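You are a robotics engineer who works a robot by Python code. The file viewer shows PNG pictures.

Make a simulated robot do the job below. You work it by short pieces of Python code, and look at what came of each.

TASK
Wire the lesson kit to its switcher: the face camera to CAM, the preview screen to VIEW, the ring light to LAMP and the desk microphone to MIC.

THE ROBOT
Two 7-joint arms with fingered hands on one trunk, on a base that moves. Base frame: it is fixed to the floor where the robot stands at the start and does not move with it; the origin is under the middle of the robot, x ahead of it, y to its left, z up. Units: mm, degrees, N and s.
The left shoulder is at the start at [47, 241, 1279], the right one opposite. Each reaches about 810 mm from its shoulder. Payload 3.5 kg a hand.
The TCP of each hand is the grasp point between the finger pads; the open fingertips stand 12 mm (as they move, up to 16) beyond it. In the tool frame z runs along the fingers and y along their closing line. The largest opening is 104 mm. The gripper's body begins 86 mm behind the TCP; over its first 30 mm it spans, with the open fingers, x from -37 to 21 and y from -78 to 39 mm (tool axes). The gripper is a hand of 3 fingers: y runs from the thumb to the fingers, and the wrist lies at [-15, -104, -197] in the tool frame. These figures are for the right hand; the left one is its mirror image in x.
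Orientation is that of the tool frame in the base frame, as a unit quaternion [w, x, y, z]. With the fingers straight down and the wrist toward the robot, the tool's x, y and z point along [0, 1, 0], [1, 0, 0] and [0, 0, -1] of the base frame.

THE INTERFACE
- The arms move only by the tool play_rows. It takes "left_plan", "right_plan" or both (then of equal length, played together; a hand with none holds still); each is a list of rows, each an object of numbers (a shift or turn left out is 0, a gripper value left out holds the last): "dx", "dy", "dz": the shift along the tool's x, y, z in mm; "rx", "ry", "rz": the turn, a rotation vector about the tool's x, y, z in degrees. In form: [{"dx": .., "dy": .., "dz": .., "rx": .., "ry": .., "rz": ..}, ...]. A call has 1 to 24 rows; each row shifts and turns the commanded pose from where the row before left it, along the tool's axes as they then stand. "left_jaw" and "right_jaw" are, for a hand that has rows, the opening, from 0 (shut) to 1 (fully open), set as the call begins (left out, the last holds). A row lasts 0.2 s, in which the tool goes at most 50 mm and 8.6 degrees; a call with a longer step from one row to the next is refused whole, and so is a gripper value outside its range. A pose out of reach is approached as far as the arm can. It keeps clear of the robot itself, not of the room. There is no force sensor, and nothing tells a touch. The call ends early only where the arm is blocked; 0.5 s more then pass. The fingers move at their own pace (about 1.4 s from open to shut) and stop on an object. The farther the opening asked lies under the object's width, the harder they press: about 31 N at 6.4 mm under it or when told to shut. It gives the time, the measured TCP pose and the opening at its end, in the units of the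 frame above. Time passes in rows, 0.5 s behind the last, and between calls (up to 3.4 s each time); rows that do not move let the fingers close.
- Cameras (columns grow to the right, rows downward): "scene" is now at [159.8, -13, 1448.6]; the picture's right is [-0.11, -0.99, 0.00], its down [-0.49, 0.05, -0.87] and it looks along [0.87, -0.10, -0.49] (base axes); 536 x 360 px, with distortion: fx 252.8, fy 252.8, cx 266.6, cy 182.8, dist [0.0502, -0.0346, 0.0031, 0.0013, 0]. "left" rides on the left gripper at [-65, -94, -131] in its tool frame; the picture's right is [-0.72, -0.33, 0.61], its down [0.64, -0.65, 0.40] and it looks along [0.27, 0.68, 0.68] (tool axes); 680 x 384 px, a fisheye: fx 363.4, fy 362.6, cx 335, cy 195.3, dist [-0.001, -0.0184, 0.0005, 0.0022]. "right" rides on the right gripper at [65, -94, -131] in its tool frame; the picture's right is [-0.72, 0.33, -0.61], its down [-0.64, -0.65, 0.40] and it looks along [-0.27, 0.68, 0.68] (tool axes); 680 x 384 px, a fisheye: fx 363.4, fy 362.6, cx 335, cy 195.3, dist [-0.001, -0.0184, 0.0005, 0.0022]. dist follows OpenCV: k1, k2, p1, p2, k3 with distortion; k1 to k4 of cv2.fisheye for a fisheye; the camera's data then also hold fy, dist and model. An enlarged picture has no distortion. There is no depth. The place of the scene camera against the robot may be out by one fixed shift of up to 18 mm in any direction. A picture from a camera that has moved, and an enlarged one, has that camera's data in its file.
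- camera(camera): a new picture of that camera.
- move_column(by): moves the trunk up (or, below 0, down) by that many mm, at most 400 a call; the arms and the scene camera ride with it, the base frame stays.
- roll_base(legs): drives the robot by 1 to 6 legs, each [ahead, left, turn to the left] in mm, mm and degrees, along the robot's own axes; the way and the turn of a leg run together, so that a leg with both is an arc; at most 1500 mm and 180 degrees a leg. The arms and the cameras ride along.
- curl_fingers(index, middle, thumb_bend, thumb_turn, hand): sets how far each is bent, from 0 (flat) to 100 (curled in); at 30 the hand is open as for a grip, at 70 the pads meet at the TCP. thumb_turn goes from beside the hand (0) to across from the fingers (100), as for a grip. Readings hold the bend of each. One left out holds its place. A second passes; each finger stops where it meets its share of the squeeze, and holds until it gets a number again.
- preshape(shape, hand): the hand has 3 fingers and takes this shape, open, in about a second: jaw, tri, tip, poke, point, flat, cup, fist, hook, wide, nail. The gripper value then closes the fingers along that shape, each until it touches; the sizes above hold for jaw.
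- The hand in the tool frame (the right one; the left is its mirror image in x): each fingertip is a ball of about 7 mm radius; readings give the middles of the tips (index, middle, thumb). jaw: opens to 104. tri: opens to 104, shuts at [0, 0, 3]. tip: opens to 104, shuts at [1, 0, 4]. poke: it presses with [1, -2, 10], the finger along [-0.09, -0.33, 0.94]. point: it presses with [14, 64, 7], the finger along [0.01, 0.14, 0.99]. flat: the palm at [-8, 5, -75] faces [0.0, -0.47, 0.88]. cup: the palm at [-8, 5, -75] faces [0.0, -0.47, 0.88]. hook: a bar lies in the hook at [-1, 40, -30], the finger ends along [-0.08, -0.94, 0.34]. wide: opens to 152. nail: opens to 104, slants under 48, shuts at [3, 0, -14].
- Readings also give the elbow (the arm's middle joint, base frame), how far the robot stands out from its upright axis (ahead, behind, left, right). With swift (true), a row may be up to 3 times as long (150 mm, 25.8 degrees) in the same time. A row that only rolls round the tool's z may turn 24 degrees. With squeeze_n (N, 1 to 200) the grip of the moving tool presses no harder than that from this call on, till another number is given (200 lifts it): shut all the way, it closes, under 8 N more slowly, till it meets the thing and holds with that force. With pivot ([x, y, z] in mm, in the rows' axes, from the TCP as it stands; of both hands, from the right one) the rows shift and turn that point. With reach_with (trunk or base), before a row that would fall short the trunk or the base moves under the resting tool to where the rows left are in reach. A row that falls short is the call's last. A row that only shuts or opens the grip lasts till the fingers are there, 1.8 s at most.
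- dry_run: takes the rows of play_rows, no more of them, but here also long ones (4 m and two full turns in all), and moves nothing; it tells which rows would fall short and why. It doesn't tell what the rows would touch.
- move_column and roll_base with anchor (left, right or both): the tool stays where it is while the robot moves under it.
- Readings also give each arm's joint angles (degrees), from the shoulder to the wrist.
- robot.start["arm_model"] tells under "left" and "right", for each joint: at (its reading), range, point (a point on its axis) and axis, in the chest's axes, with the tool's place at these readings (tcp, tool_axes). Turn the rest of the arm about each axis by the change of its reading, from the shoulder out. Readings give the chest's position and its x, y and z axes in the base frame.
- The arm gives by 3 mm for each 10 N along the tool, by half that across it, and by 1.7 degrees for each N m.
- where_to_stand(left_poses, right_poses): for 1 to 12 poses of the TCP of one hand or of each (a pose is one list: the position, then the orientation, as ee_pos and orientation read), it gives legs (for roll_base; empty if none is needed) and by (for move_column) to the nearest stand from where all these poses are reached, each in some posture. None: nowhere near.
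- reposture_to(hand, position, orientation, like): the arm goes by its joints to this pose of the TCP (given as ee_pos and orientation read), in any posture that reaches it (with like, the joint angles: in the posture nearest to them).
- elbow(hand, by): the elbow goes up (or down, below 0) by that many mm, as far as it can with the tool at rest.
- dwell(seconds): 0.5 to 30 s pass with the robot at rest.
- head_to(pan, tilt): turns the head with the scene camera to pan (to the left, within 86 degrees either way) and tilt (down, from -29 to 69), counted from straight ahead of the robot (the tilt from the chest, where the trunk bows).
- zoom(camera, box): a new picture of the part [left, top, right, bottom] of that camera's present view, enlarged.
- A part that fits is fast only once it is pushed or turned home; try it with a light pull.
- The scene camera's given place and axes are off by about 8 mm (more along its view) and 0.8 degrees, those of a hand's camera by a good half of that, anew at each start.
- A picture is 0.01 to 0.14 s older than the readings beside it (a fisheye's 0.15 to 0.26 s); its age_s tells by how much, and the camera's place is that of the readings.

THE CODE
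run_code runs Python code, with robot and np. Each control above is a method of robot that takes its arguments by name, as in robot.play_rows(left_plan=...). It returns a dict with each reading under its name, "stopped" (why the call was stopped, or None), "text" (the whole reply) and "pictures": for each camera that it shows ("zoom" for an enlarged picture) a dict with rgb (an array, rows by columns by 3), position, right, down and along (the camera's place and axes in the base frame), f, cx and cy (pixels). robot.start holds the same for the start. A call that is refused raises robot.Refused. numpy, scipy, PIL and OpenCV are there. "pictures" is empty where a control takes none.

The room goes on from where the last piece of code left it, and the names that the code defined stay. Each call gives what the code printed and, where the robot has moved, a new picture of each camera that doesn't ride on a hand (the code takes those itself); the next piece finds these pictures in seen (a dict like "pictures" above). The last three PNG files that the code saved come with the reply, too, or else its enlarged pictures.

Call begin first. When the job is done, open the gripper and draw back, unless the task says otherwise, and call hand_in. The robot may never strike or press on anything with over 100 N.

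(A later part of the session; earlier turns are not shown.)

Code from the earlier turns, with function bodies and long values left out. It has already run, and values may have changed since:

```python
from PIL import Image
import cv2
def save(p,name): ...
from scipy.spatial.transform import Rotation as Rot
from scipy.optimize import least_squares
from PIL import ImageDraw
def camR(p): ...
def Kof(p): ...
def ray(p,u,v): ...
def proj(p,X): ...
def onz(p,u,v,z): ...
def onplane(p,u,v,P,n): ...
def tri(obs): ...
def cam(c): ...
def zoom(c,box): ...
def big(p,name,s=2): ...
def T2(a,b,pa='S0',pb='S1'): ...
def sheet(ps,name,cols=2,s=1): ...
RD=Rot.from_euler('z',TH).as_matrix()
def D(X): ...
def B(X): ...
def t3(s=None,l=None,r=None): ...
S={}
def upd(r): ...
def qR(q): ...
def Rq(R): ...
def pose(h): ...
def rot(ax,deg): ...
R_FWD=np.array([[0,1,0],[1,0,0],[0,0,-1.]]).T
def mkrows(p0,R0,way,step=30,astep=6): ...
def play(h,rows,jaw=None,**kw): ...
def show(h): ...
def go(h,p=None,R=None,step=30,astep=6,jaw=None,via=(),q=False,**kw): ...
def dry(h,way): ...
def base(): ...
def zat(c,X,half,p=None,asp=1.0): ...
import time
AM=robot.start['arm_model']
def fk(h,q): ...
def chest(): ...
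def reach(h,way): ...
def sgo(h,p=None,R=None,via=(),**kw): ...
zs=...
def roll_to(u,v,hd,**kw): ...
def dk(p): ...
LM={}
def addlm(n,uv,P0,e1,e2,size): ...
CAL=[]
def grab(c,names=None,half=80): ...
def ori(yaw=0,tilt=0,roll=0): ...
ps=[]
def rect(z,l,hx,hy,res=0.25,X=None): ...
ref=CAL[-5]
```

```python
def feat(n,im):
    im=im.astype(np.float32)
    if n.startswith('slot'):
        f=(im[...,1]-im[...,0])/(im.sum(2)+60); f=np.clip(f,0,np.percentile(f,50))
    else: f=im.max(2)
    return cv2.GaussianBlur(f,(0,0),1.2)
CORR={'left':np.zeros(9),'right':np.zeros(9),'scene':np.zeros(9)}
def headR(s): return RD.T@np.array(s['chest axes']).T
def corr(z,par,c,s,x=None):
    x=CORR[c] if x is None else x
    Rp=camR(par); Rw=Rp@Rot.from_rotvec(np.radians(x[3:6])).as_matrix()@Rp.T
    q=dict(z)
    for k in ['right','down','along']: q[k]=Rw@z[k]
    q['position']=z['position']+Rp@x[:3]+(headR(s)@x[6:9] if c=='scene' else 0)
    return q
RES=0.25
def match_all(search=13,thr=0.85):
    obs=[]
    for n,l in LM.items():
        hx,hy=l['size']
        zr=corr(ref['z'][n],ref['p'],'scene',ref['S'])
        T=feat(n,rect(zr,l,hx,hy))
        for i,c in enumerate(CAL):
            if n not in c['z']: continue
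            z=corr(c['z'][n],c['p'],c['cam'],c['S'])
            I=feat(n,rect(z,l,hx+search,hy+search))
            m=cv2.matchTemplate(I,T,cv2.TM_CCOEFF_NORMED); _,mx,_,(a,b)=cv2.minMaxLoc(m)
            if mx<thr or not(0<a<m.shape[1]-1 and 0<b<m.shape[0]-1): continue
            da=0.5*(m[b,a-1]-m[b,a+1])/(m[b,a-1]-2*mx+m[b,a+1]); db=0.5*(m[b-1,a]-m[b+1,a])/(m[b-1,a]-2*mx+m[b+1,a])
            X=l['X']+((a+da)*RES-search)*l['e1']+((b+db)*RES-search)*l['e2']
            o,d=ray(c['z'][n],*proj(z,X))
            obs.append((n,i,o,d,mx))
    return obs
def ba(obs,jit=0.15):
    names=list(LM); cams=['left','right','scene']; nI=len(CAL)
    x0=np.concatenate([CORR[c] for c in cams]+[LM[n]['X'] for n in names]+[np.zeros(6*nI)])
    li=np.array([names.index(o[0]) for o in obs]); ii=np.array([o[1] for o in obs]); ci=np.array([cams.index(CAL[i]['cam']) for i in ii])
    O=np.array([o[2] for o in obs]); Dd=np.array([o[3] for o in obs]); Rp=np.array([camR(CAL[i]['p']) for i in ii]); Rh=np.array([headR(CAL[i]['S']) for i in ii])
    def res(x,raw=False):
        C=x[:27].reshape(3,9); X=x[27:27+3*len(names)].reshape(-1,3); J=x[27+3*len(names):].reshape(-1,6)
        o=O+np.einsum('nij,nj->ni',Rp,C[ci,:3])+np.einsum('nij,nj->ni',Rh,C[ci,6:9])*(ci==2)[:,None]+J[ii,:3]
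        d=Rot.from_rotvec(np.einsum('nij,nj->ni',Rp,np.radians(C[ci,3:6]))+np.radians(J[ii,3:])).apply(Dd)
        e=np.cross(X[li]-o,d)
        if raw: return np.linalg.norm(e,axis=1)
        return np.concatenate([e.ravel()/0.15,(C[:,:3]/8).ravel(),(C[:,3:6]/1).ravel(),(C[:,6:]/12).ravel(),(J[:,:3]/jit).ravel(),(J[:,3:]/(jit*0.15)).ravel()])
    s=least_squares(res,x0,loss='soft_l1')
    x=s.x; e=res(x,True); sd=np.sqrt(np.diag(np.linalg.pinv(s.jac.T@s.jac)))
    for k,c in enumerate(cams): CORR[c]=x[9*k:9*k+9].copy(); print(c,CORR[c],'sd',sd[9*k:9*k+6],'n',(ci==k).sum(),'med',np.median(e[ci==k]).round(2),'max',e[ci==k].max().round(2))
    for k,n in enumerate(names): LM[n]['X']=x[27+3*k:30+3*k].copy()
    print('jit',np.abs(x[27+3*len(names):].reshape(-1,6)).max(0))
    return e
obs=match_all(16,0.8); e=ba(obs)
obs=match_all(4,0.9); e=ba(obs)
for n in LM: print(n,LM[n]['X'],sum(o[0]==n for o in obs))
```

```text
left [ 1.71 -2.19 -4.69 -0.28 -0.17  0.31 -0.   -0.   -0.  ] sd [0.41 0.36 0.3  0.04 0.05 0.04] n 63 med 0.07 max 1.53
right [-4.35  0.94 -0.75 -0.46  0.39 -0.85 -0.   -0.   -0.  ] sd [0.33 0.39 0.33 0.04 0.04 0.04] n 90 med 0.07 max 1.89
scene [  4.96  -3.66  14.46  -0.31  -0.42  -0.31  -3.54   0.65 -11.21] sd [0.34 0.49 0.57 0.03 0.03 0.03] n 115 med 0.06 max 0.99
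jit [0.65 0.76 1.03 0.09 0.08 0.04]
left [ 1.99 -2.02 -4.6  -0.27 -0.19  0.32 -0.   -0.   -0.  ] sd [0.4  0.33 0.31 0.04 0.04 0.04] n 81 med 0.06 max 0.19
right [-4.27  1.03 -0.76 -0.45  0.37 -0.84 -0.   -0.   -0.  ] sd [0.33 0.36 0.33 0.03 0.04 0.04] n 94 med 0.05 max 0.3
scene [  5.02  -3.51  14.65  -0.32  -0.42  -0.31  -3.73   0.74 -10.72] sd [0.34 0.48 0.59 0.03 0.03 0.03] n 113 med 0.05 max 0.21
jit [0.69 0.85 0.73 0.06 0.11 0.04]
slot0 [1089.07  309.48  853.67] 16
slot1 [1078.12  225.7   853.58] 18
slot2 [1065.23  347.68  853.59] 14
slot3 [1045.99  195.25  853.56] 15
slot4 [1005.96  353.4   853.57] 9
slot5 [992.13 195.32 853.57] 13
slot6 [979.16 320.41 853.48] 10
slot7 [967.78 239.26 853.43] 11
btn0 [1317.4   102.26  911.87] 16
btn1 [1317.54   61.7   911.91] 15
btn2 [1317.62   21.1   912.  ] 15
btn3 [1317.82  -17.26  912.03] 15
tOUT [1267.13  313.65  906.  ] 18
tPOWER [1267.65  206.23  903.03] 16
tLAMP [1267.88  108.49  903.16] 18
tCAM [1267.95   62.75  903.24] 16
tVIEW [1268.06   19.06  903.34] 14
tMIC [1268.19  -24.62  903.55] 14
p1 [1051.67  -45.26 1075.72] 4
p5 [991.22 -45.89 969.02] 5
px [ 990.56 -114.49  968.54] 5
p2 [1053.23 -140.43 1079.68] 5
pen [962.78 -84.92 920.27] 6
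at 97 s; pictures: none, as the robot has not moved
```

```python
MOUNT={}
for h in ['left','right']:
    ts=[];Rs=[]
    for c in CAL:
        if c['cam']==h:
            p=D(c['S'][h+'_ee_pos']);R=RD.T@qR(c['S'][h+'_orientation'])
            ts.append(R.T@(c['p']['position']-p)); Rs.append(R.T@camR(c['p']))
    MOUNT[h]=(np.mean(ts,0),Rot.from_matrix(np.array(Rs)).mean().as_matrix())
    print(h,MOUNT[h][0],np.std(ts,0),np.degrees((Rot.from_matrix(np.array(Rs))*Rot.from_matrix(MOUNT[h][1]).inv()).as_rotvec()).std(0)); print(MOUNT[h][1].T)
def C(c):
    p=dk(cam(c)); q=corr(p,p,c,S); q['raw']=p; q['name']=c; return q
def Z(q,X,half=40,asp=None):
    c=q['name']; H,W=q['rgb'].shape[:2]
    u,v=proj(q,X); dist=np.linalg.norm(np.array(X)-q['position'])
    hy=min(max(q['f']*half/dist,20),H/2-1); hx=hy*(1.5 if c=='scene' else 1)
    u=min(max(u,hx),W-hx); v=min(max(v,hy),H-hy)
    z=dk(zoom(c,[u-hx,v-hy,u+hx,v+hy])); z['rgb']=np.array(z['rgb'])
    return corr(z,q['raw'],c,S)
FACE=dict(e1=np.array([0,-1,0.]),e2=np.array([0,0,-1.]))
TOP=dict(e1=np.array([0,-1,0.]),e2=np.array([-1,0,0.]))
def uface(v): return 1268.1-0.0032*v
def grid(img,X,l,hx,hy,res,step=5,lab=True):
    im=Image.fromarray(img); d=ImageDraw.Draw(im,'RGBA')
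    for ax,(e,hh) in enumerate([(l['e1'],hx),(l['e2'],hy)]):
        k=int(np.argmax(np.abs(e))); s=np.sign(e[k])
        for val in np.arange(np.ceil((X[k]-hh)/step)*step,X[k]+hh,step):
            px=((val-X[k])*s+hh)/res
            if ax==0: d.line([px,0,px,im.height],fill=(0,255,255,50)); d.text((px+2,0),f'{val:.0f}',fill=(255,255,0,255))
            else: d.line([0,px,im.width,px],fill=(0,255,255,50)); d.text((0,px),f'{val:.0f}',fill=(255,255,0,255))
    return np.array(im)
out=[]
for n,i in [('tOUT',None),('tPOWER',None),('tLAMP',None),('tCAM',None),('tVIEW',None),('tMIC',None)]:
    cand=[(np.linalg.norm(LM[n]['X']-CAL[o[1]]['p']['position'])/max(0.1,o[3][0]),o[1]) for o in obs if o[0]==n]
    i=sorted(cand)[0][1]; c=CAL[i]; z=corr(c['z'][n],c['p'],c['cam'],c['S'])
    X=np.array([uface(LM[n]['X'][1]),LM[n]['X'][1],885]); im=rect(z,FACE,22,17,0.1,X)
    out.append(grid(np.clip(im*1.6,0,255).astype(np.uint8),X,FACE,22,17,0.1)); print(n,i,c['cam'])
sheet(out,'a.png',3)
```

```text
left [ -64.83  -94.78 -131.79] [0.83 1.01 0.97] [0.07 0.11 0.08]
[[-0.72 -0.33  0.61]
 [ 0.64 -0.65  0.41]
 [ 0.27  0.68  0.68]]
right [  65.89  -93.31 -131.55] [0.61 0.56 0.78] [0.08 0.06 0.1 ]
[[-0.72  0.33 -0.61]
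 [-0.64 -0.65  0.4 ]
 [-0.27  0.68  0.68]]
tOUT 14 right
tPOWER 8 left
tLAMP 8 left
tCAM 8 left
tVIEW 8 left
tMIC 8 left
at 97 s; pictures: a.png
```

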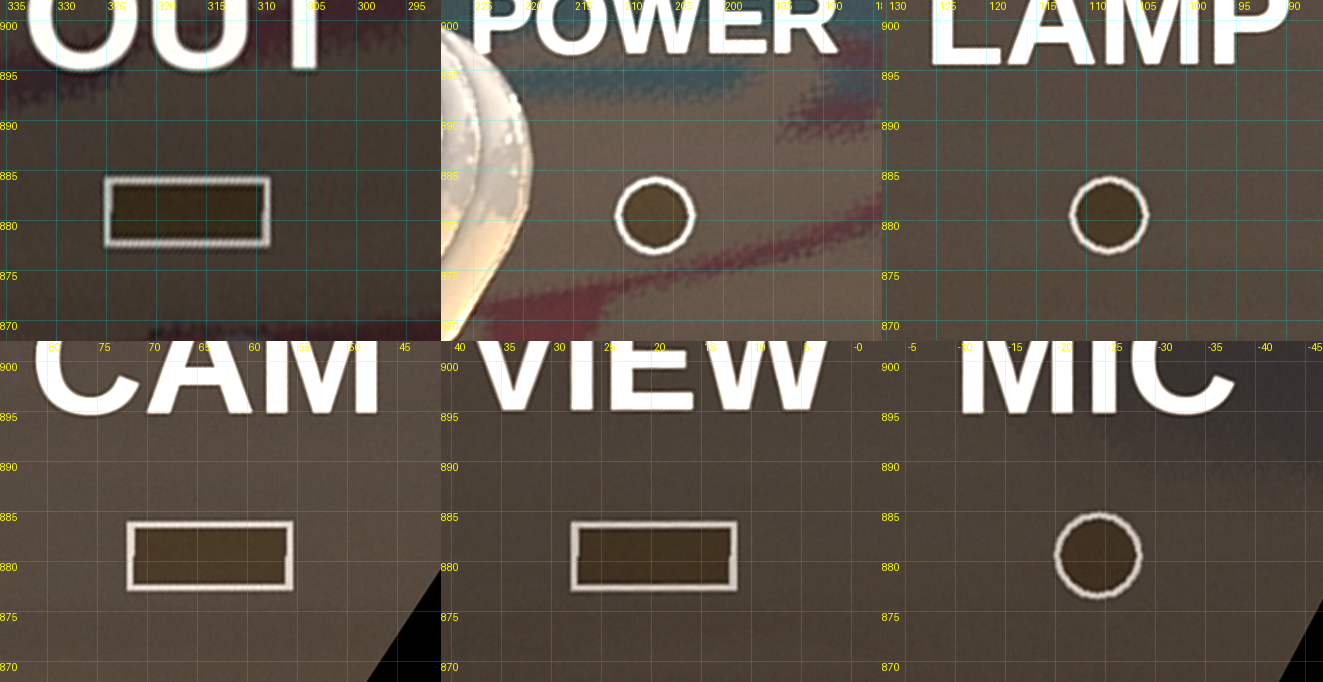

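```python
ZD=851.8
SOCK={'OUT':[uface(316.9),316.9,880.6],'POWER':[uface(206.8),206.8,880.5],'LAMP':[uface(107.7),107.7,880.5],'CAM':[uface(63.7),63.7,880.5],'VIEW':[uface(19.7),19.7,880.5],'MIC':[uface(-24.3),-24.3,880.5]}
sgo('left',[1030,615,915],ori(0,35,0),via=[([1010,600,1000],ori(0,20,0))])
upd(robot.dwell(seconds=0.5))
l=C('left'); s=C('scene')
zs=Z(s,[1055,585,862],45)
za=Z(l,[1045,603,862],25); zb=Z(l,[1058,565,862],25)
sheet([za,zb,zs,l['rgb']],'a.png',2)
```

```text
left hand would fall short: row 2 (row 2: joint 7 at its end (1 is at the shoulder); short by 46.0 mm and 8.0 degrees; another posture of the arm reaches the last pose; with reach_with the robot looks for a place from which the rows are in reach)
Traceback (most recent call last):
  File "code22", line 4, in <module>
    sgo('left',[1030,615,915],ori(0,35,0),via=[([1010,600,1000],ori(0,20,0))])
    ~~~^^^^^^^^^^^^^^^^^^^^^^^^^^^^^^^^^^^^^^^^^^^^^^^^^^^^^^^^^^^^^^^^^^^^^^^
  File "code12", line 21, in sgo
    if not reach(h,list(via)+[(p,R)]): raise RuntimeError('not in reach')
                                       ^^^^^^^^^^^^^^^^^^^^^^^^^^^^^^^^^^
RuntimeError: not in reach
at 97 s; pictures: scene
```

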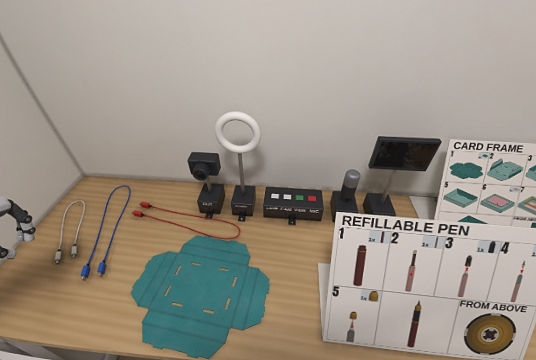

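```python
upd(robot.elbow(hand='left',by=-250)); show('left')
sgo('left',[1030,615,915],ori(0,35,0),via=[([1010,600,1000],ori(0,20,0))])
upd(robot.dwell(seconds=0.5))
l=C('left'); s=C('scene')
zs=Z(s,[1055,585,862],45)
za=Z(l,[1045,603,862],25); zb=Z(l,[1058,565,862],25)
sheet([za,zb,zs,l['rgb']],'a.png',2)
```

```text
left tcp [ 959.91  556.71 1100.2 ] y [1. 0. 0.] z [ 0.  0. -1.] w 20.1 elbow [ 579.12  583.76 1243.8 ] wrist [ 855.36  570.6  1296.99] q [152.6, 119.1, -144.7, 115.9, 62.5, -66.0, 8.6]
left hand would fall short: row 2 (row 2: joint 7 at its end (1 is at the shoulder); short by 61.0 mm and 11.0 degrees; another posture of the arm reaches the last pose; with reach_with the robot looks for a place from which the rows are in reach)
Traceback (most recent call last):
  File "code23", line 3, in <module>
    sgo('left',[1030,615,915],ori(0,35,0),via=[([1010,600,1000],ori(0,20,0))])
    ~~~^^^^^^^^^^^^^^^^^^^^^^^^^^^^^^^^^^^^^^^^^^^^^^^^^^^^^^^^^^^^^^^^^^^^^^^
  File "code12", line 21, in sgo
    if not reach(h,list(via)+[(p,R)]): raise RuntimeError('not in reach')
                                       ^^^^^^^^^^^^^^^^^^^^^^^^^^^^^^^^^^
RuntimeError: not in reach
at 101 s; pictures: scene
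```

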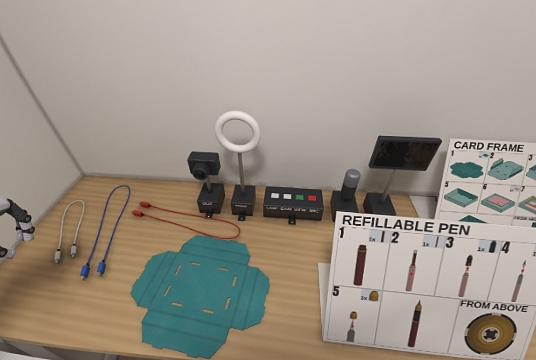

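```python
def ik(h,p,R,q0,ch=None,wq=0.02,qref=None):
    c,Rc=ch or chest(); pc=Rc.T@(np.array(p,float)-c); Rt=Rc.T@R
    rng=np.array(AM[h]['range']); qref=np.array(q0 if qref is None else qref,float)
    def f(q):
        a,b,_,_=fk(h,q); return np.concatenate([a-pc,np.degrees(Rot.from_matrix(b.T@Rt).as_rotvec())*3,wq*(q-qref)])
    s=least_squares(f,np.clip(q0,rng[:,0]+2.1,rng[:,1]-2.1),bounds=(rng[:,0]+2,rng[:,1]-2))
    a,b,pts,_=fk(h,s.x)
    return s.x,np.linalg.norm(s.fun[:6]),c+pts@Rc.T
QN=np.array([30,20,-10,90,10,-80,0.])
def repost(h,p,R,like=None):
    if like is None: like,e,pts=ik(h,p,R,QN)
    r=upd(robot.reposture_to(hand=h,position=[float(x) for x in B(p)],orientation=Rq(RD@R),like=[float(x) for x in like])); show(h); return r
q,e,pts=ik('left',[1010,520,1060],ori(0,10),QN); print(q,e,pts[3])
repost('left',[1010,520,1060],ori(0,10),q)
print(ik('left',[1030,615,915],ori(0,35),QN)[:2])
print(reach('left',[([1010,600,1000],ori(0,20,0)),([1030,615,915],ori(0,35,0))]))
```

```text
[  1.1   23.96  31.28 114.38  38.88 -78.79 -15.49] 0.012750818151335058 [ 643.85  445.95 1102.01]
left tcp [1009.13  520.2  1060.9 ] y [ 0.98 -0.01  0.18] z [ 0.18  0.   -0.98] w 20.1 elbow [ 644.27  445.42 1103.4 ] wrist [ 872.22  535.53 1236.6 ] q [1.2, 23.5, 31.5, 114.3, 38.9, -78.8, -16.3]
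(array([ 11.22,  13.56,  56.28,  63.96,  74.29, -55.85, -89.54]), np.float64(0.044409524832394034))
True
at 107 s; pictures: scene
```

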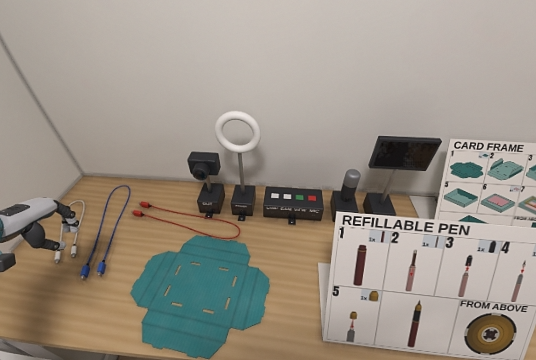

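```python
sgo('left',[1030,615,915],ori(0,35,0),via=[([1010,600,1000],ori(0,20,0))])
upd(robot.dwell(seconds=0.5))
l=C('left'); s=C('scene')
zs=Z(s,[1055,585,862],45)
za=Z(l,[1040,595,862],25); zb=Z(l,[1055,558,862],25)
sheet([za,zb,zs,l['rgb']],'a.png',2)
```

```text
left tcp [1031.31  614.79  915.1 ] y [0.82 0.01 0.57] z [ 0.57 -0.   -0.82] w 20.1 elbow [ 660.64  426.7  1092.3 ] wrist [ 832.96  629.01 1016.63] q [5.0, 18.5, 44.9, 63.5, 86.3, -47.5, -87.8]
at 109 s; pictures: scene, a.png
```

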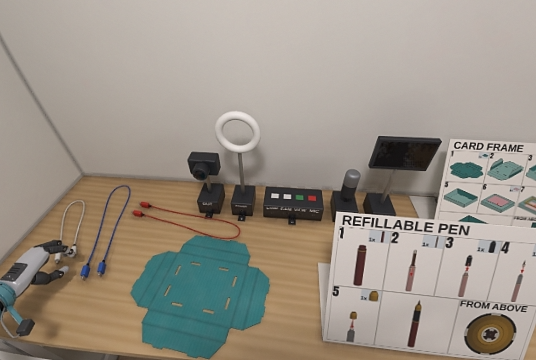

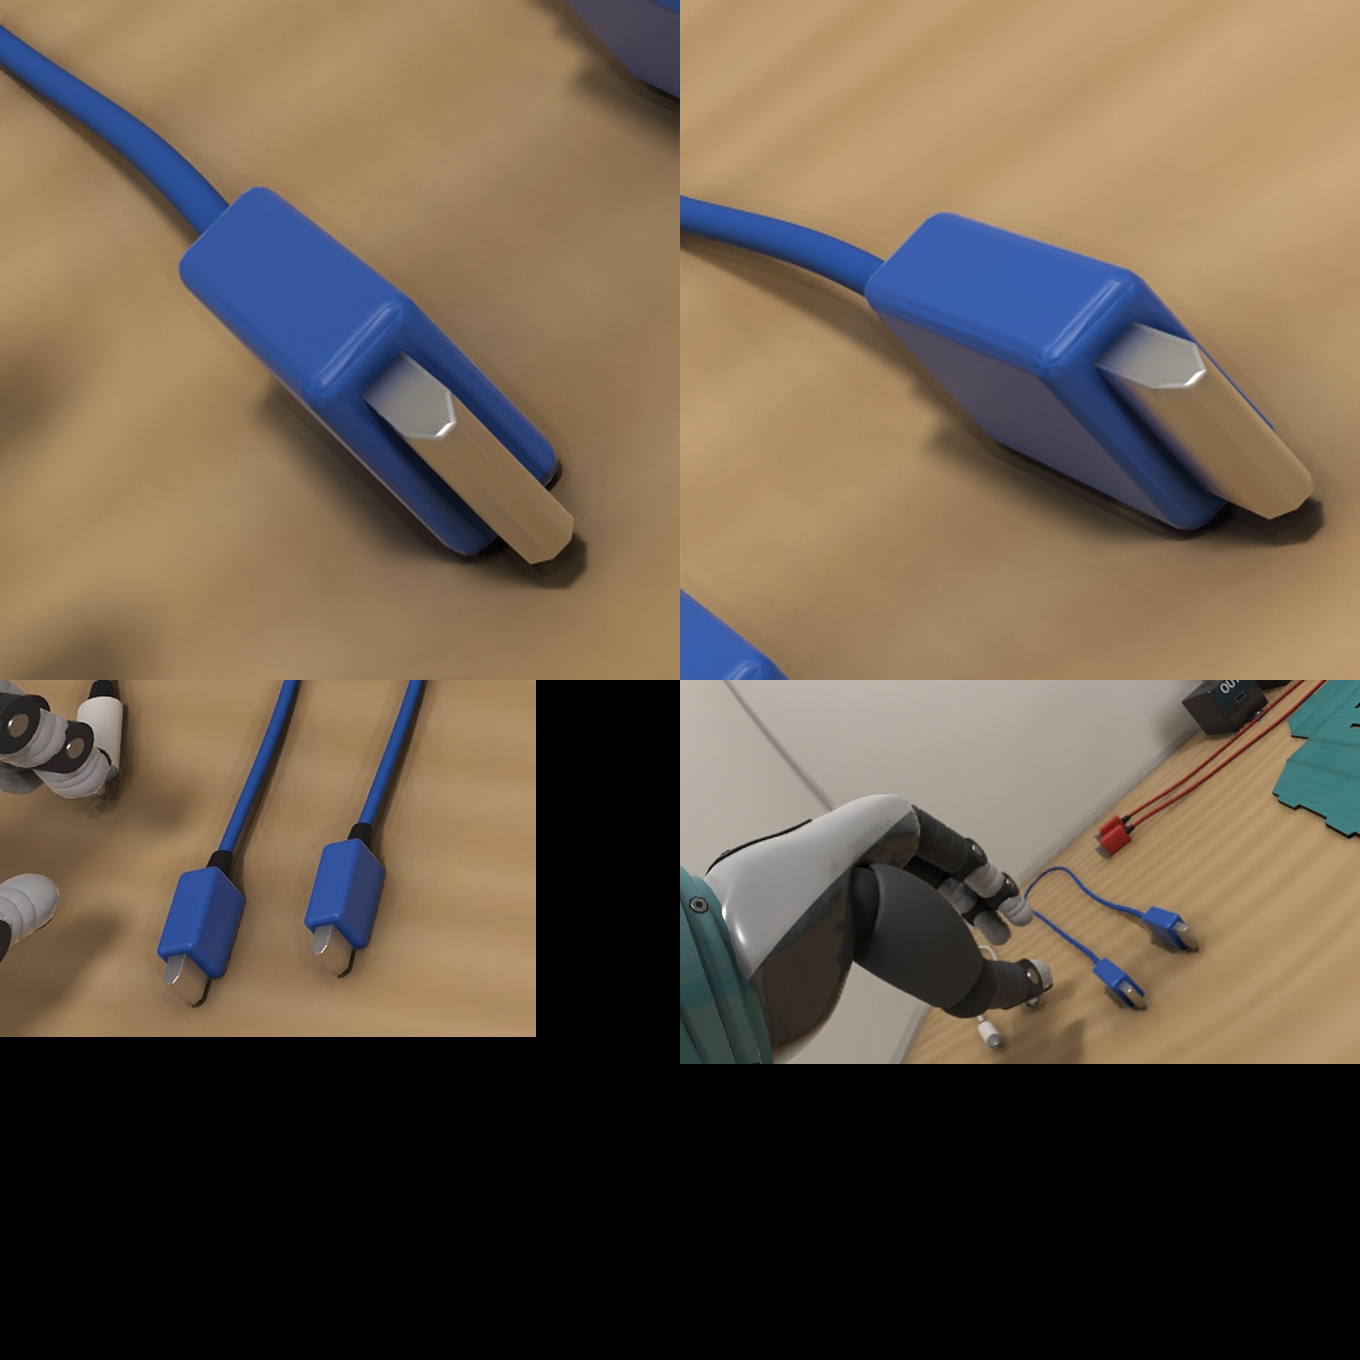

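```python
# plug frame: origin at the middle of the body's front face, x toward the tip, y along the wide side, z along the thin side
DIM={'flat':dict(L=30.,W=21.,T=11.,r=1.5,tl=9.,tw=14.,tt=4.5),'green':dict(L=34.,D=14.,r=1.0,tl=30.,td=6.35),'white':dict(L=26.,D=13.,r=1.0,tl=10.,td=5.5)}
KIND={'blue':'flat','red':'flat','green':'green','white':'white'}
_sp=np.array([[np.cos(a)*np.cos(b),np.sin(a)*np.cos(b),np.sin(b)] for a in np.linspace(0,np.pi/2,5) for b in np.linspace(0,np.pi/2,5)])
_sg=np.array([[a,b,c] for a in(-1,1) for b in(-1,1) for c in(-1,1)])
_an=np.linspace(0,2*np.pi,48,endpoint=False)
def ring(x,r): return np.stack([np.full(48,x),r*np.cos(_an),r*np.sin(_an)],1)
def body_pts(d):
    r=d['r']
    if 'W' in d:
        h=np.array([d['L'],d['W'],d['T']])/2-r
        return (_sg[:,None,:]*(h+r*_sp)[None]).reshape(-1,3)-[d['L']/2,0,0]
    return np.concatenate([ring(x,d['D']/2-r+r*np.cos(a)) for a in np.linspace(0,np.pi/2,4) for x in(-r+r*np.sin(a),-d['L']+r-r*np.sin(a))])
def tip_pts(d):
    if 'W' in d:
        c=d.get('c',1.0);cl=d.get('cl',2.0)
        return np.array([[x,a*(d['tw']/2-k*d.get('cw',0)),b*(d['tt']/2-k*c)] for x,k in((0,0),(d['tl']-cl,0),(d['tl'],1)) for a,b in((1,1),(1,-1),(-1,-1),(-1,1))])
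    return np.concatenate([ring(0,d['td']/2),ring(d['tl']-d.get('cl',1.5),d['td']/2),ring(d['tl'],d['td']/2-d.get('c',1.0))])
def cmask(im,col):
    f=cv2.GaussianBlur(im.astype(np.float32),(0,0),0.8); r,g,b=f[...,0],f[...,1],f[...,2]; s=r+g+b+30
    if col=='blue': return (b-r)/s>0.035
    if col=='red': return (r-1.9*g)/s>0.0
    if col=='green': return ((g-r)/s>0.025)&((g-b)/s>0.06)
    if col=='white': return ((r-b)/s<0.085)&(s>260)
def hull(z,pts):
    uv=proj(z,pts); return uv[cv2.convexHull(uv.astype(np.float32),returnPoints=False)[:,0]]
def sdist(H,pts):
    e=np.roll(H,-1,0)-H; L=np.linalg.norm(e,axis=1); k=L>1e-6; H=H[k];e=e[k]/L[k,None]
    n=np.stack([e[:,1],-e[:,0]],1)
    if np.sum((H.mean(0)-H[0])*n[0])>0: n=-n
    return (pts@n.T-np.sum(H*n,1)).max(1)
def contour(z,col):
    m=cmask(z['rgb'],col).astype(np.uint8); m=cv2.morphologyEx(m,cv2.MORPH_OPEN,np.ones((3,3),np.uint8))
    m2=cv2.resize(m*255,None,fx=2,fy=2,interpolation=cv2.INTER_LINEAR)>127
    cs,_=cv2.findContours(m2.astype(np.uint8),cv2.RETR_EXTERNAL,cv2.CHAIN_APPROX_NONE)
    cs=[c[:,0] for c in cs if len(c)>40]
    if not cs: return np.zeros((0,2))
    P_=(np.concatenate(cs)[::4]+0.5)/2-0.5; h,w=m.shape
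    return P_[(P_[:,0]>2)&(P_[:,1]>2)&(P_[:,0]<w-3)&(P_[:,1]<h-3)]
def fitplug(zs,col,p,R,free=(),gates=(4,2,1,0.6),prior=(10,15),verbose=True):
    d=dict(DIM[KIND[col]]); cs=[contour(z,col) for z in zs]; p=np.array(p,float); rnd='D' in d
    x=np.concatenate([np.zeros(6),[d[k] for k in free]])
    sc=[np.linalg.norm(p-z['position'])/z['f'] for z in zs]
    def un(x):
        dd=dict(d); dd.update(zip(free,x[6:])); return p+x[:3],R@Rot.from_rotvec(np.radians(x[3:6])).as_matrix(),dd
    def dist(x,cc):
        a,b,dd=un(x); W=a+body_pts(dd)@b.T
        return [sdist(hull(z,W),c)*s if len(c) else np.zeros(0) for z,c,s in zip(zs,cc,sc)]
    for g in gates:
        cc=[c[np.abs(e)<g] for c,e in zip(cs,dist(x,cs))]
        f=lambda x: np.concatenate(dist(x,cc)+[x[:3]/prior[0]*0.3,x[3:6]/prior[1]*0.3*np.array([30 if rnd else 1,1,1])])
        x=least_squares(f,x,loss='cauchy',f_scale=g/4,diff_step=None,x_scale=1.0,jac='3-point',max_nfev=40).x
    a,b,dd=un(x); es=dist(x,cc)
    if verbose: print(col,'p',a,'ypr',ypr(b),'n',[len(e) for e in es],'rms',[round(float(np.sqrt(np.mean(e**2))),2) if len(e) else None for e in es],{k:round(dd[k],2) for k in free})
    return a,b,dd
def ypr(R): return Rot.from_matrix(R).as_euler('ZYX',degrees=True)
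def Rypr(y,p=0,r=0): return Rot.from_euler('ZYX',[y,p,r],degrees=True).as_matrix()
def over(z,col,p,R,d=None,marks=(),gain=1.0):
    d=d or DIM[KIND[col]]; im=np.ascontiguousarray(np.clip(z['rgb']*gain,0,255).astype(np.uint8))
    pl=lambda uv,c,cl=True: cv2.polylines(im,[np.round(uv*16).astype(np.int32)],cl,c,1,cv2.LINE_AA,4)
    pl(hull(z,p+body_pts(d)@R.T),(255,255,0)); T=p+tip_pts(d)@R.T; pl(hull(z,T),(0,255,255))
    pl(proj(z,T[-4:] if 'W' in d else T[-48:]),(255,0,255))
    for m in marks: cv2.drawMarker(im,tuple(int(round(a)) for a in proj(z,m)),(0,255,0),cv2.MARKER_CROSS,12,1)
    return im
A=tri([(za,362,350),(zs,180,955-680)]); Bq=tri([(zb,1090-680,325),(zs,325,920-680)]); print(A,Bq)
pa,Ra,da=fitplug([za,zs],'blue',[A[0][0]-1,A[0][1],ZD+10.5],Rypr(180,0,90),free=('L','W','T'))
pb,Rb,db=fitplug([zb,zs],'blue',[Bq[0][0]-1,Bq[0][1],ZD+10.5],Rypr(180,0,90),free=('L','W','T'))
sheet([over(za,'blue',pa,Ra,da),over(zb,'blue',pb,Rb,db),over(zs,'blue',pa,Ra,da),over(zs,'blue',pb,Rb,db)],'a.png',2)
```

```text
(array([1020.96,  588.11,  868.78]), array([1.26, 1.26])) (array([1035.4 ,  551.27,  868.27]), array([0.52, 0.52]))
blue p [1022.75  591.24  861.05] ypr [-179.27    1.07   89.94] n [239, 35] rms [0.2, 0.29] {'L': np.float64(28.66), 'W': np.float64(25.79), 'T': np.float64(8.9)}
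blue p [1036.07  554.63  858.98] ypr [-179.06   -4.02  112.1 ] n [376, 30] rms [0.3, 0.33] {'L': np.float64(31.99), 'W': np.float64(19.65), 'T': np.float64(10.97)}
at 109 s; pictures: a.png
```

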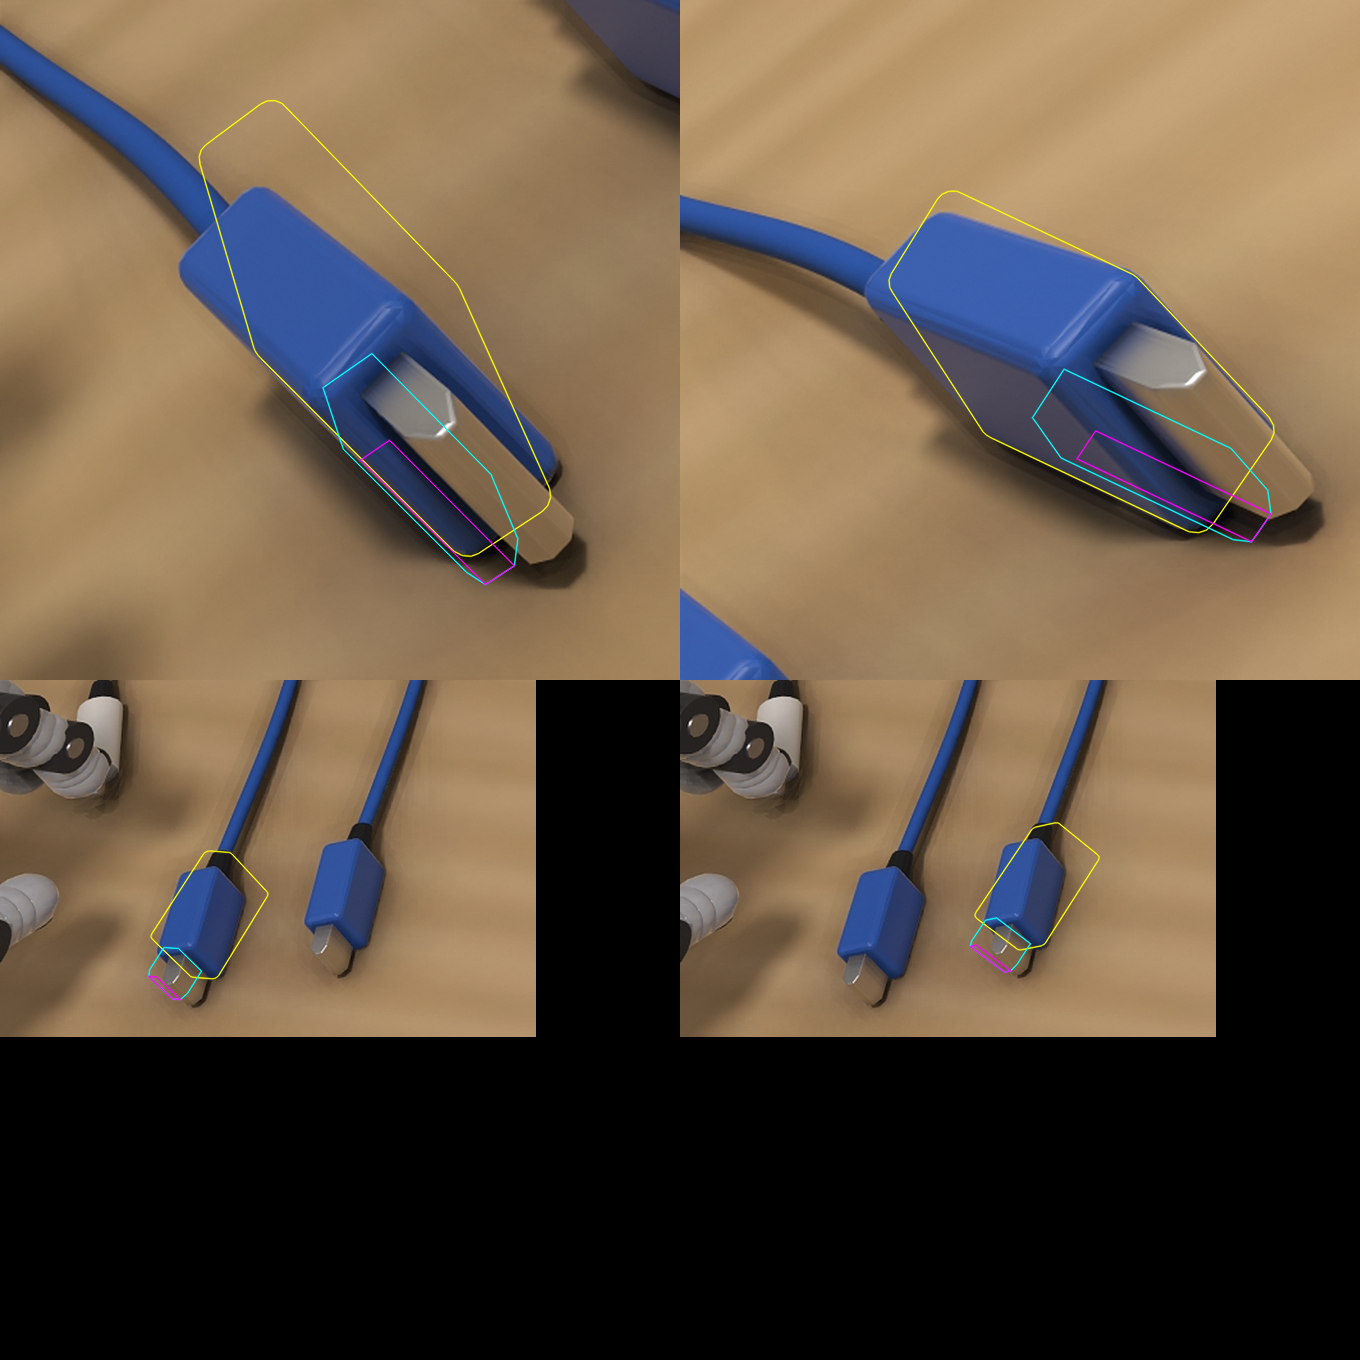

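```python
from scipy.optimize import minimize
from scipy.ndimage import map_coordinates
def cscore(im,col):
    f=cv2.GaussianBlur(im.astype(np.float32),(0,0),0.7); r,g,b=f[...,0],f[...,1],f[...,2]; s=r+g+b+40
    if col=='blue': return np.clip((b-r)/s+0.16,0,0.36)/0.36
    if col=='red': return np.clip((r-g)/s-0.11,0,0.22)/0.22
    if col=='green': return np.clip((g-r)/s+0.09,0,0.22)/0.22*np.clip((g-b)/s/0.06,0,1)
    if col=='white': return np.clip(0.19-(r-b)/s,0,0.13)/0.13*np.clip((s-130)/100,0,1)
def hsamp(H,n):
    e=np.roll(H,-1,0)-H; L=np.linalg.norm(e,axis=1); cs=np.concatenate([[0],np.cumsum(L)]); t=(np.arange(n)+.5)/n*cs[-1]
    k=np.searchsorted(cs,t)-1; u=e[k]/L[k,None]; pt=H[k]+u*(t-cs[k])[:,None]; nn=np.stack([u[:,1],-u[:,0]],1)
    if np.sum((H.mean(0)-pt[0])*nn[0])>0: nn=-nn
    return pt,nn
def fitplug(zs,col,p,R,free=(),coarse=True,gates=(1.5,1.0,0.6,0.5),prior=(10,15),verbose=True,occ=0.35):
    d=dict(DIM[KIND[col]]); p=np.array(p,float); rnd='D' in d
    Sc=[cscore(z['rgb'],col) for z in zs]; sc=[np.linalg.norm(p-z['position'])/z['f'] for z in zs]
    x=np.concatenate([np.zeros(6),[d[k] for k in free]]); pw=np.array([1/prior[0]]*3+[30 if rnd else 1/prior[1]]+[1/prior[1]]*2)
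    def un(x):
        dd=dict(d); dd.update(zip(free,x[6:])); return p+x[:3],R@Rot.from_rotvec(np.radians(x[3:6])).as_matrix(),dd
    if coarse:
        sm=[cv2.resize(s_,None,fx=s/0.3,fy=s/0.3,interpolation=cv2.INTER_AREA)-occ for s_,s in zip(Sc,sc)]; bp=body_pts(d)
        def cost(y):
            a,b,_=un(np.concatenate([y*[1,1,1,3,3,3],x[6:]])); W=a+bp@b.T; t=0
            for z,m,s in zip(zs,sm,sc):
                H=(hull(z,W)+.5)*[m.shape[1]/z['rgb'].shape[1],m.shape[0]/z['rgb'].shape[0]]-.5; k=np.zeros(m.shape,np.uint8)
                cv2.fillConvexPoly(k,np.round(H*16).astype(np.int32),255,cv2.LINE_AA,4); t-=(k*m).sum()/255*0.09
            return t+3*np.sum((y*[1,1,1,3,3,3]*pw)**2)
        y=np.zeros(6)
        for st in(4,1.5):
            y=minimize(cost,y,method='Nelder-Mead',options=dict(initial_simplex=np.vstack([y,y+st*np.eye(6)]),maxfev=450,xatol=.05,fatol=.05)).x
        x[:6]=y*[1,1,1,3,3,3]
    for g in gates:
        a,b,dd=un(x); W=a+body_pts(dd)@b.T; cc=[]
        for z,s_,s in zip(zs,Sc,sc):
            pt,nn=hsamp(hull(z,W),120); m=max(g/s,2.5); t=np.arange(-m-1.5,m+1.51,0.25)
            Q=pt[:,None]+nn[:,None]*t[None,:,None]; pr=map_coordinates(s_,[Q[...,1],Q[...,0]],order=1,mode='nearest')
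            gr=pr[:,:-12]-pr[:,12:]; k=gr.argmax(1); mx=gr.max(1); ok=(mx>0.2)&(k>0)&(k<gr.shape[1]-1)
            w=np.clip(gr-0.8*mx[:,None],0,None); tt=(w*t[6:-6]).sum(1)/(w.sum(1)+1e-9)
            cc.append((pt+nn*tt[:,None])[ok])
        def dist(x):
            a,b,dd=un(x); W=a+body_pts(dd)@b.T
            return [sdist(hull(z,W),c)*s if len(c) else np.zeros(0) for z,c,s in zip(zs,cc,sc)]
        f=lambda x: np.concatenate(dist(x)+[x[:6]*pw*0.3])
        def J(x,h=0.02): return np.stack([(f(x+h*e)-f(x-h*e))/(2*h) for e in np.eye(len(x))],1)
        x=least_squares(f,x,jac=J,loss='cauchy',f_scale=g/3,max_nfev=15).x
    a,b,dd=un(x); es=dist(x)
    if verbose: print(col,'p',a,'ypr',ypr(b),'n',[len(e) for e in es],'rms',[round(float(np.sqrt(np.mean(e**2))),2) if len(e) else None for e in es],{k:round(float(dd[k]),2) for k in free})
    return a,b,dd
t=time.time()
DIM['flat'].update(L=28,W=20,T=10.5)
pa,Ra,da=fitplug([za,zs],'blue',[1020,588,ZD+10.5],Rypr(188,0,90),free=('L','W','T','r'))
pb,Rb,db=fitplug([zb,zs],'blue',[1035,551,ZD+10.5],Rypr(188,0,90),free=('L','W','T','r'))
print(time.time()-t)
def crop(im,z,X,half=25):
    u,v=proj(z,X); h=z['f']*half/np.linalg.norm(X-z['position']); 
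    return np.array(Image.fromarray(im).resize((680,680),Image.BICUBIC,box=None) if False else Image.fromarray(im).transform((680,680),Image.EXTENT,(u-h,v-h,u+h,v+h),Image.BICUBIC))
sheet([over(za,'blue',pa,Ra,da),over(zb,'blue',pb,Rb,db),crop(over(zs,'blue',pa,Ra,da),zs,pa),crop(over(zs,'blue',pb,Rb,db),zs,pb)],'a.png',2)
```

```text
blue p [1021.2   589.04  859.71] ypr [-161.48    0.68   90.33] n [103, 103] rms [0.12, 0.1] {'L': 28.07, 'W': 20.7, 'T': 10.9, 'r': 2.39}
blue p [1034.07  550.98  859.89] ypr [-161.04    0.03   90.  ] n [102, 103] rms [0.11, 0.14] {'L': 28.52, 'W': 20.94, 'T': 11.14, 'r': 2.75}
1.279827356338501
at 109 s; pictures: a.png
```

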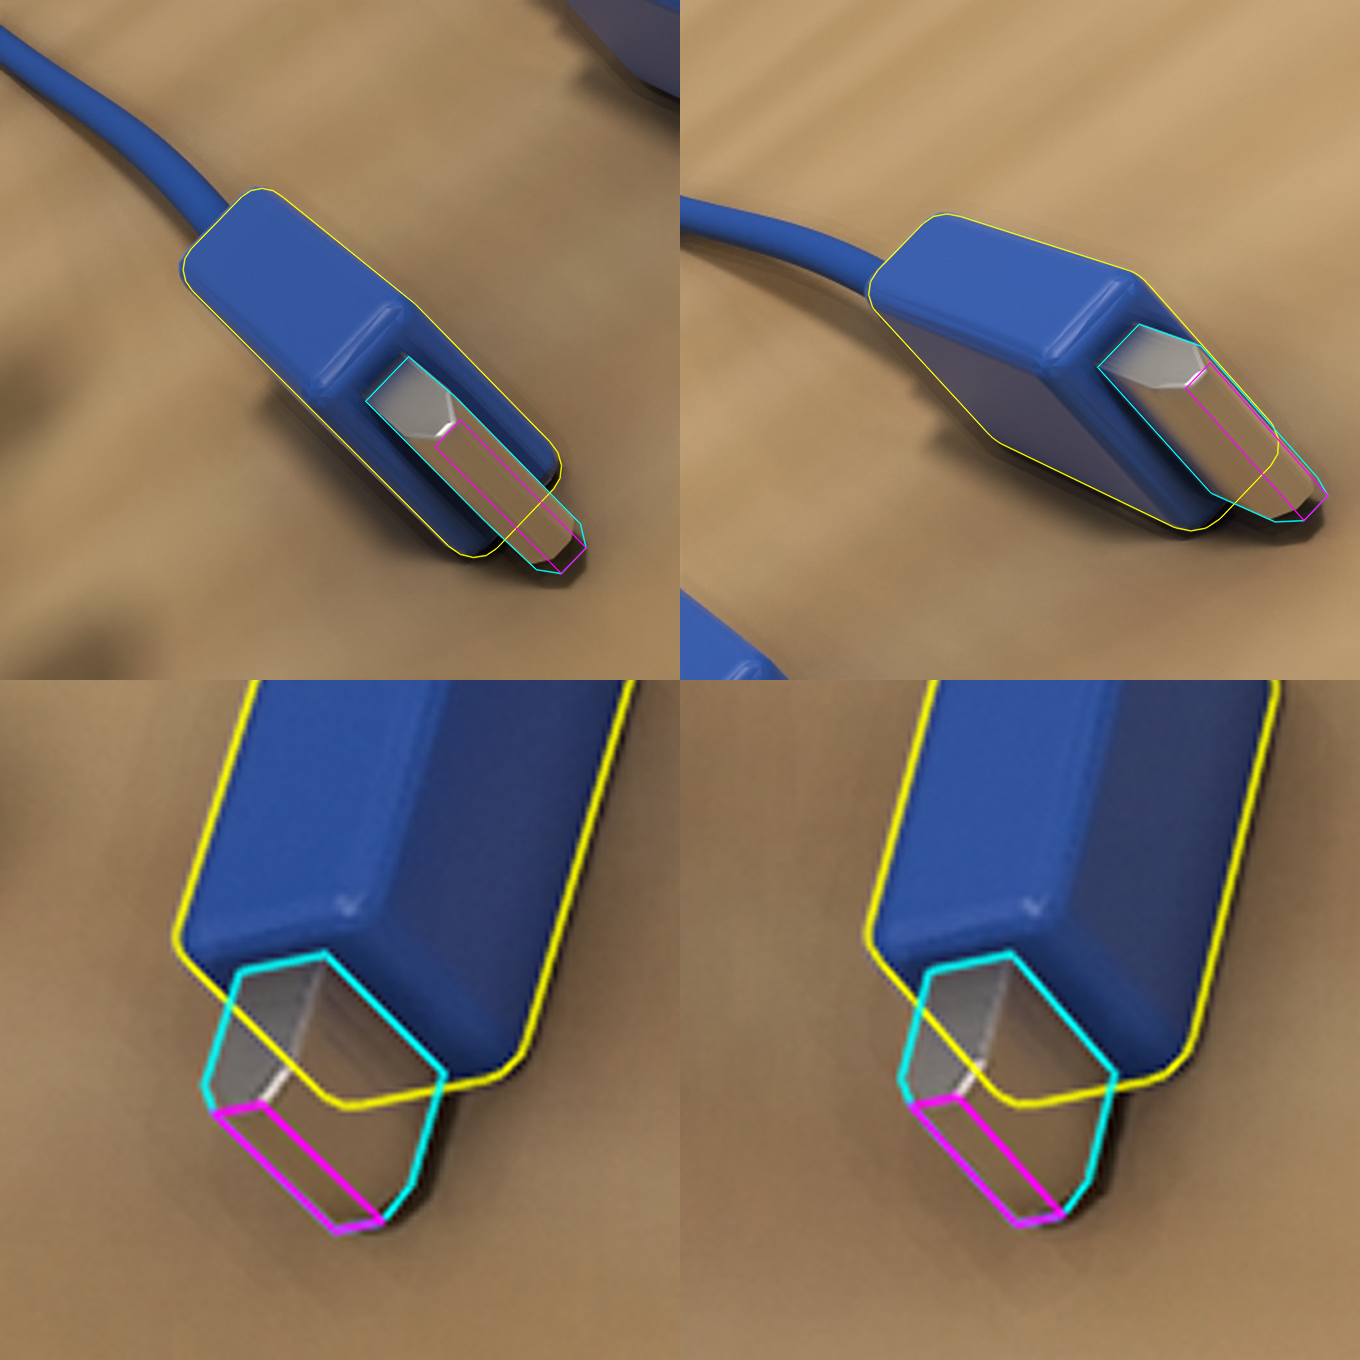

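```python
ZD=849.5
DIM['flat'].update(L=28,W=20.8,T=10.9,r=2.2,cw=0.8,c=1.1)
sgo('left',[1130,110,960],ori(-25,20,0),via=[([1010,580,1020],ori(0,20,0)),([1060,250,1020],ori(-10,20,0))])
upd(robot.dwell(seconds=0.5))
l1=C('left'); z1=Z(l1,[1268,-120,885],55); z2=Z(l1,[1268,-220,885],55)
sgo('left',[1150,90,1060],ori(-25,25,-10))
upd(robot.dwell(seconds=0.5))
l2=C('left'); z3=Z(l2,[1268,-120,885],55); z4=Z(l2,[1268,-220,885],55)
big(l1,'b.png',2);big(l2,'c.png',2)
out=[]
for z,v in[(z1,-120),(z3,-120),(z2,-220),(z4,-220)]:
    X=np.array([uface(v),v,882]); out.append(grid(np.clip(rect(z,FACE,45,35,0.15,X)*1.6,0,255).astype(np.uint8),X,FACE,45,35,0.15))
sheet(out,'a.png',2)
```

```text
left tcp [1130.01  108.53  958.2 ] y [ 0.85 -0.39  0.34] z [ 0.31 -0.15 -0.94] w 20.1 elbow [ 751.51  344.21 1104.3 ] wrist [ 986.54  191.38 1107.87] q [22.8, 9.8, -36.2, 85.6, 7.0, -41.3, 15.7]
left tcp [1149.38   91.   1059.3 ] y [ 0.82 -0.38  0.42] z [ 0.31 -0.33 -0.89] w 20.1 elbow [ 783.81  360.76 1120.1 ] wrist [1011.01  208.27 1189.49] q [30.3, 12.7, -34.5, 93.1, 23.1, -46.7, 13.8]
at 116 s; pictures: scene, b.png, c.png, a.png
```

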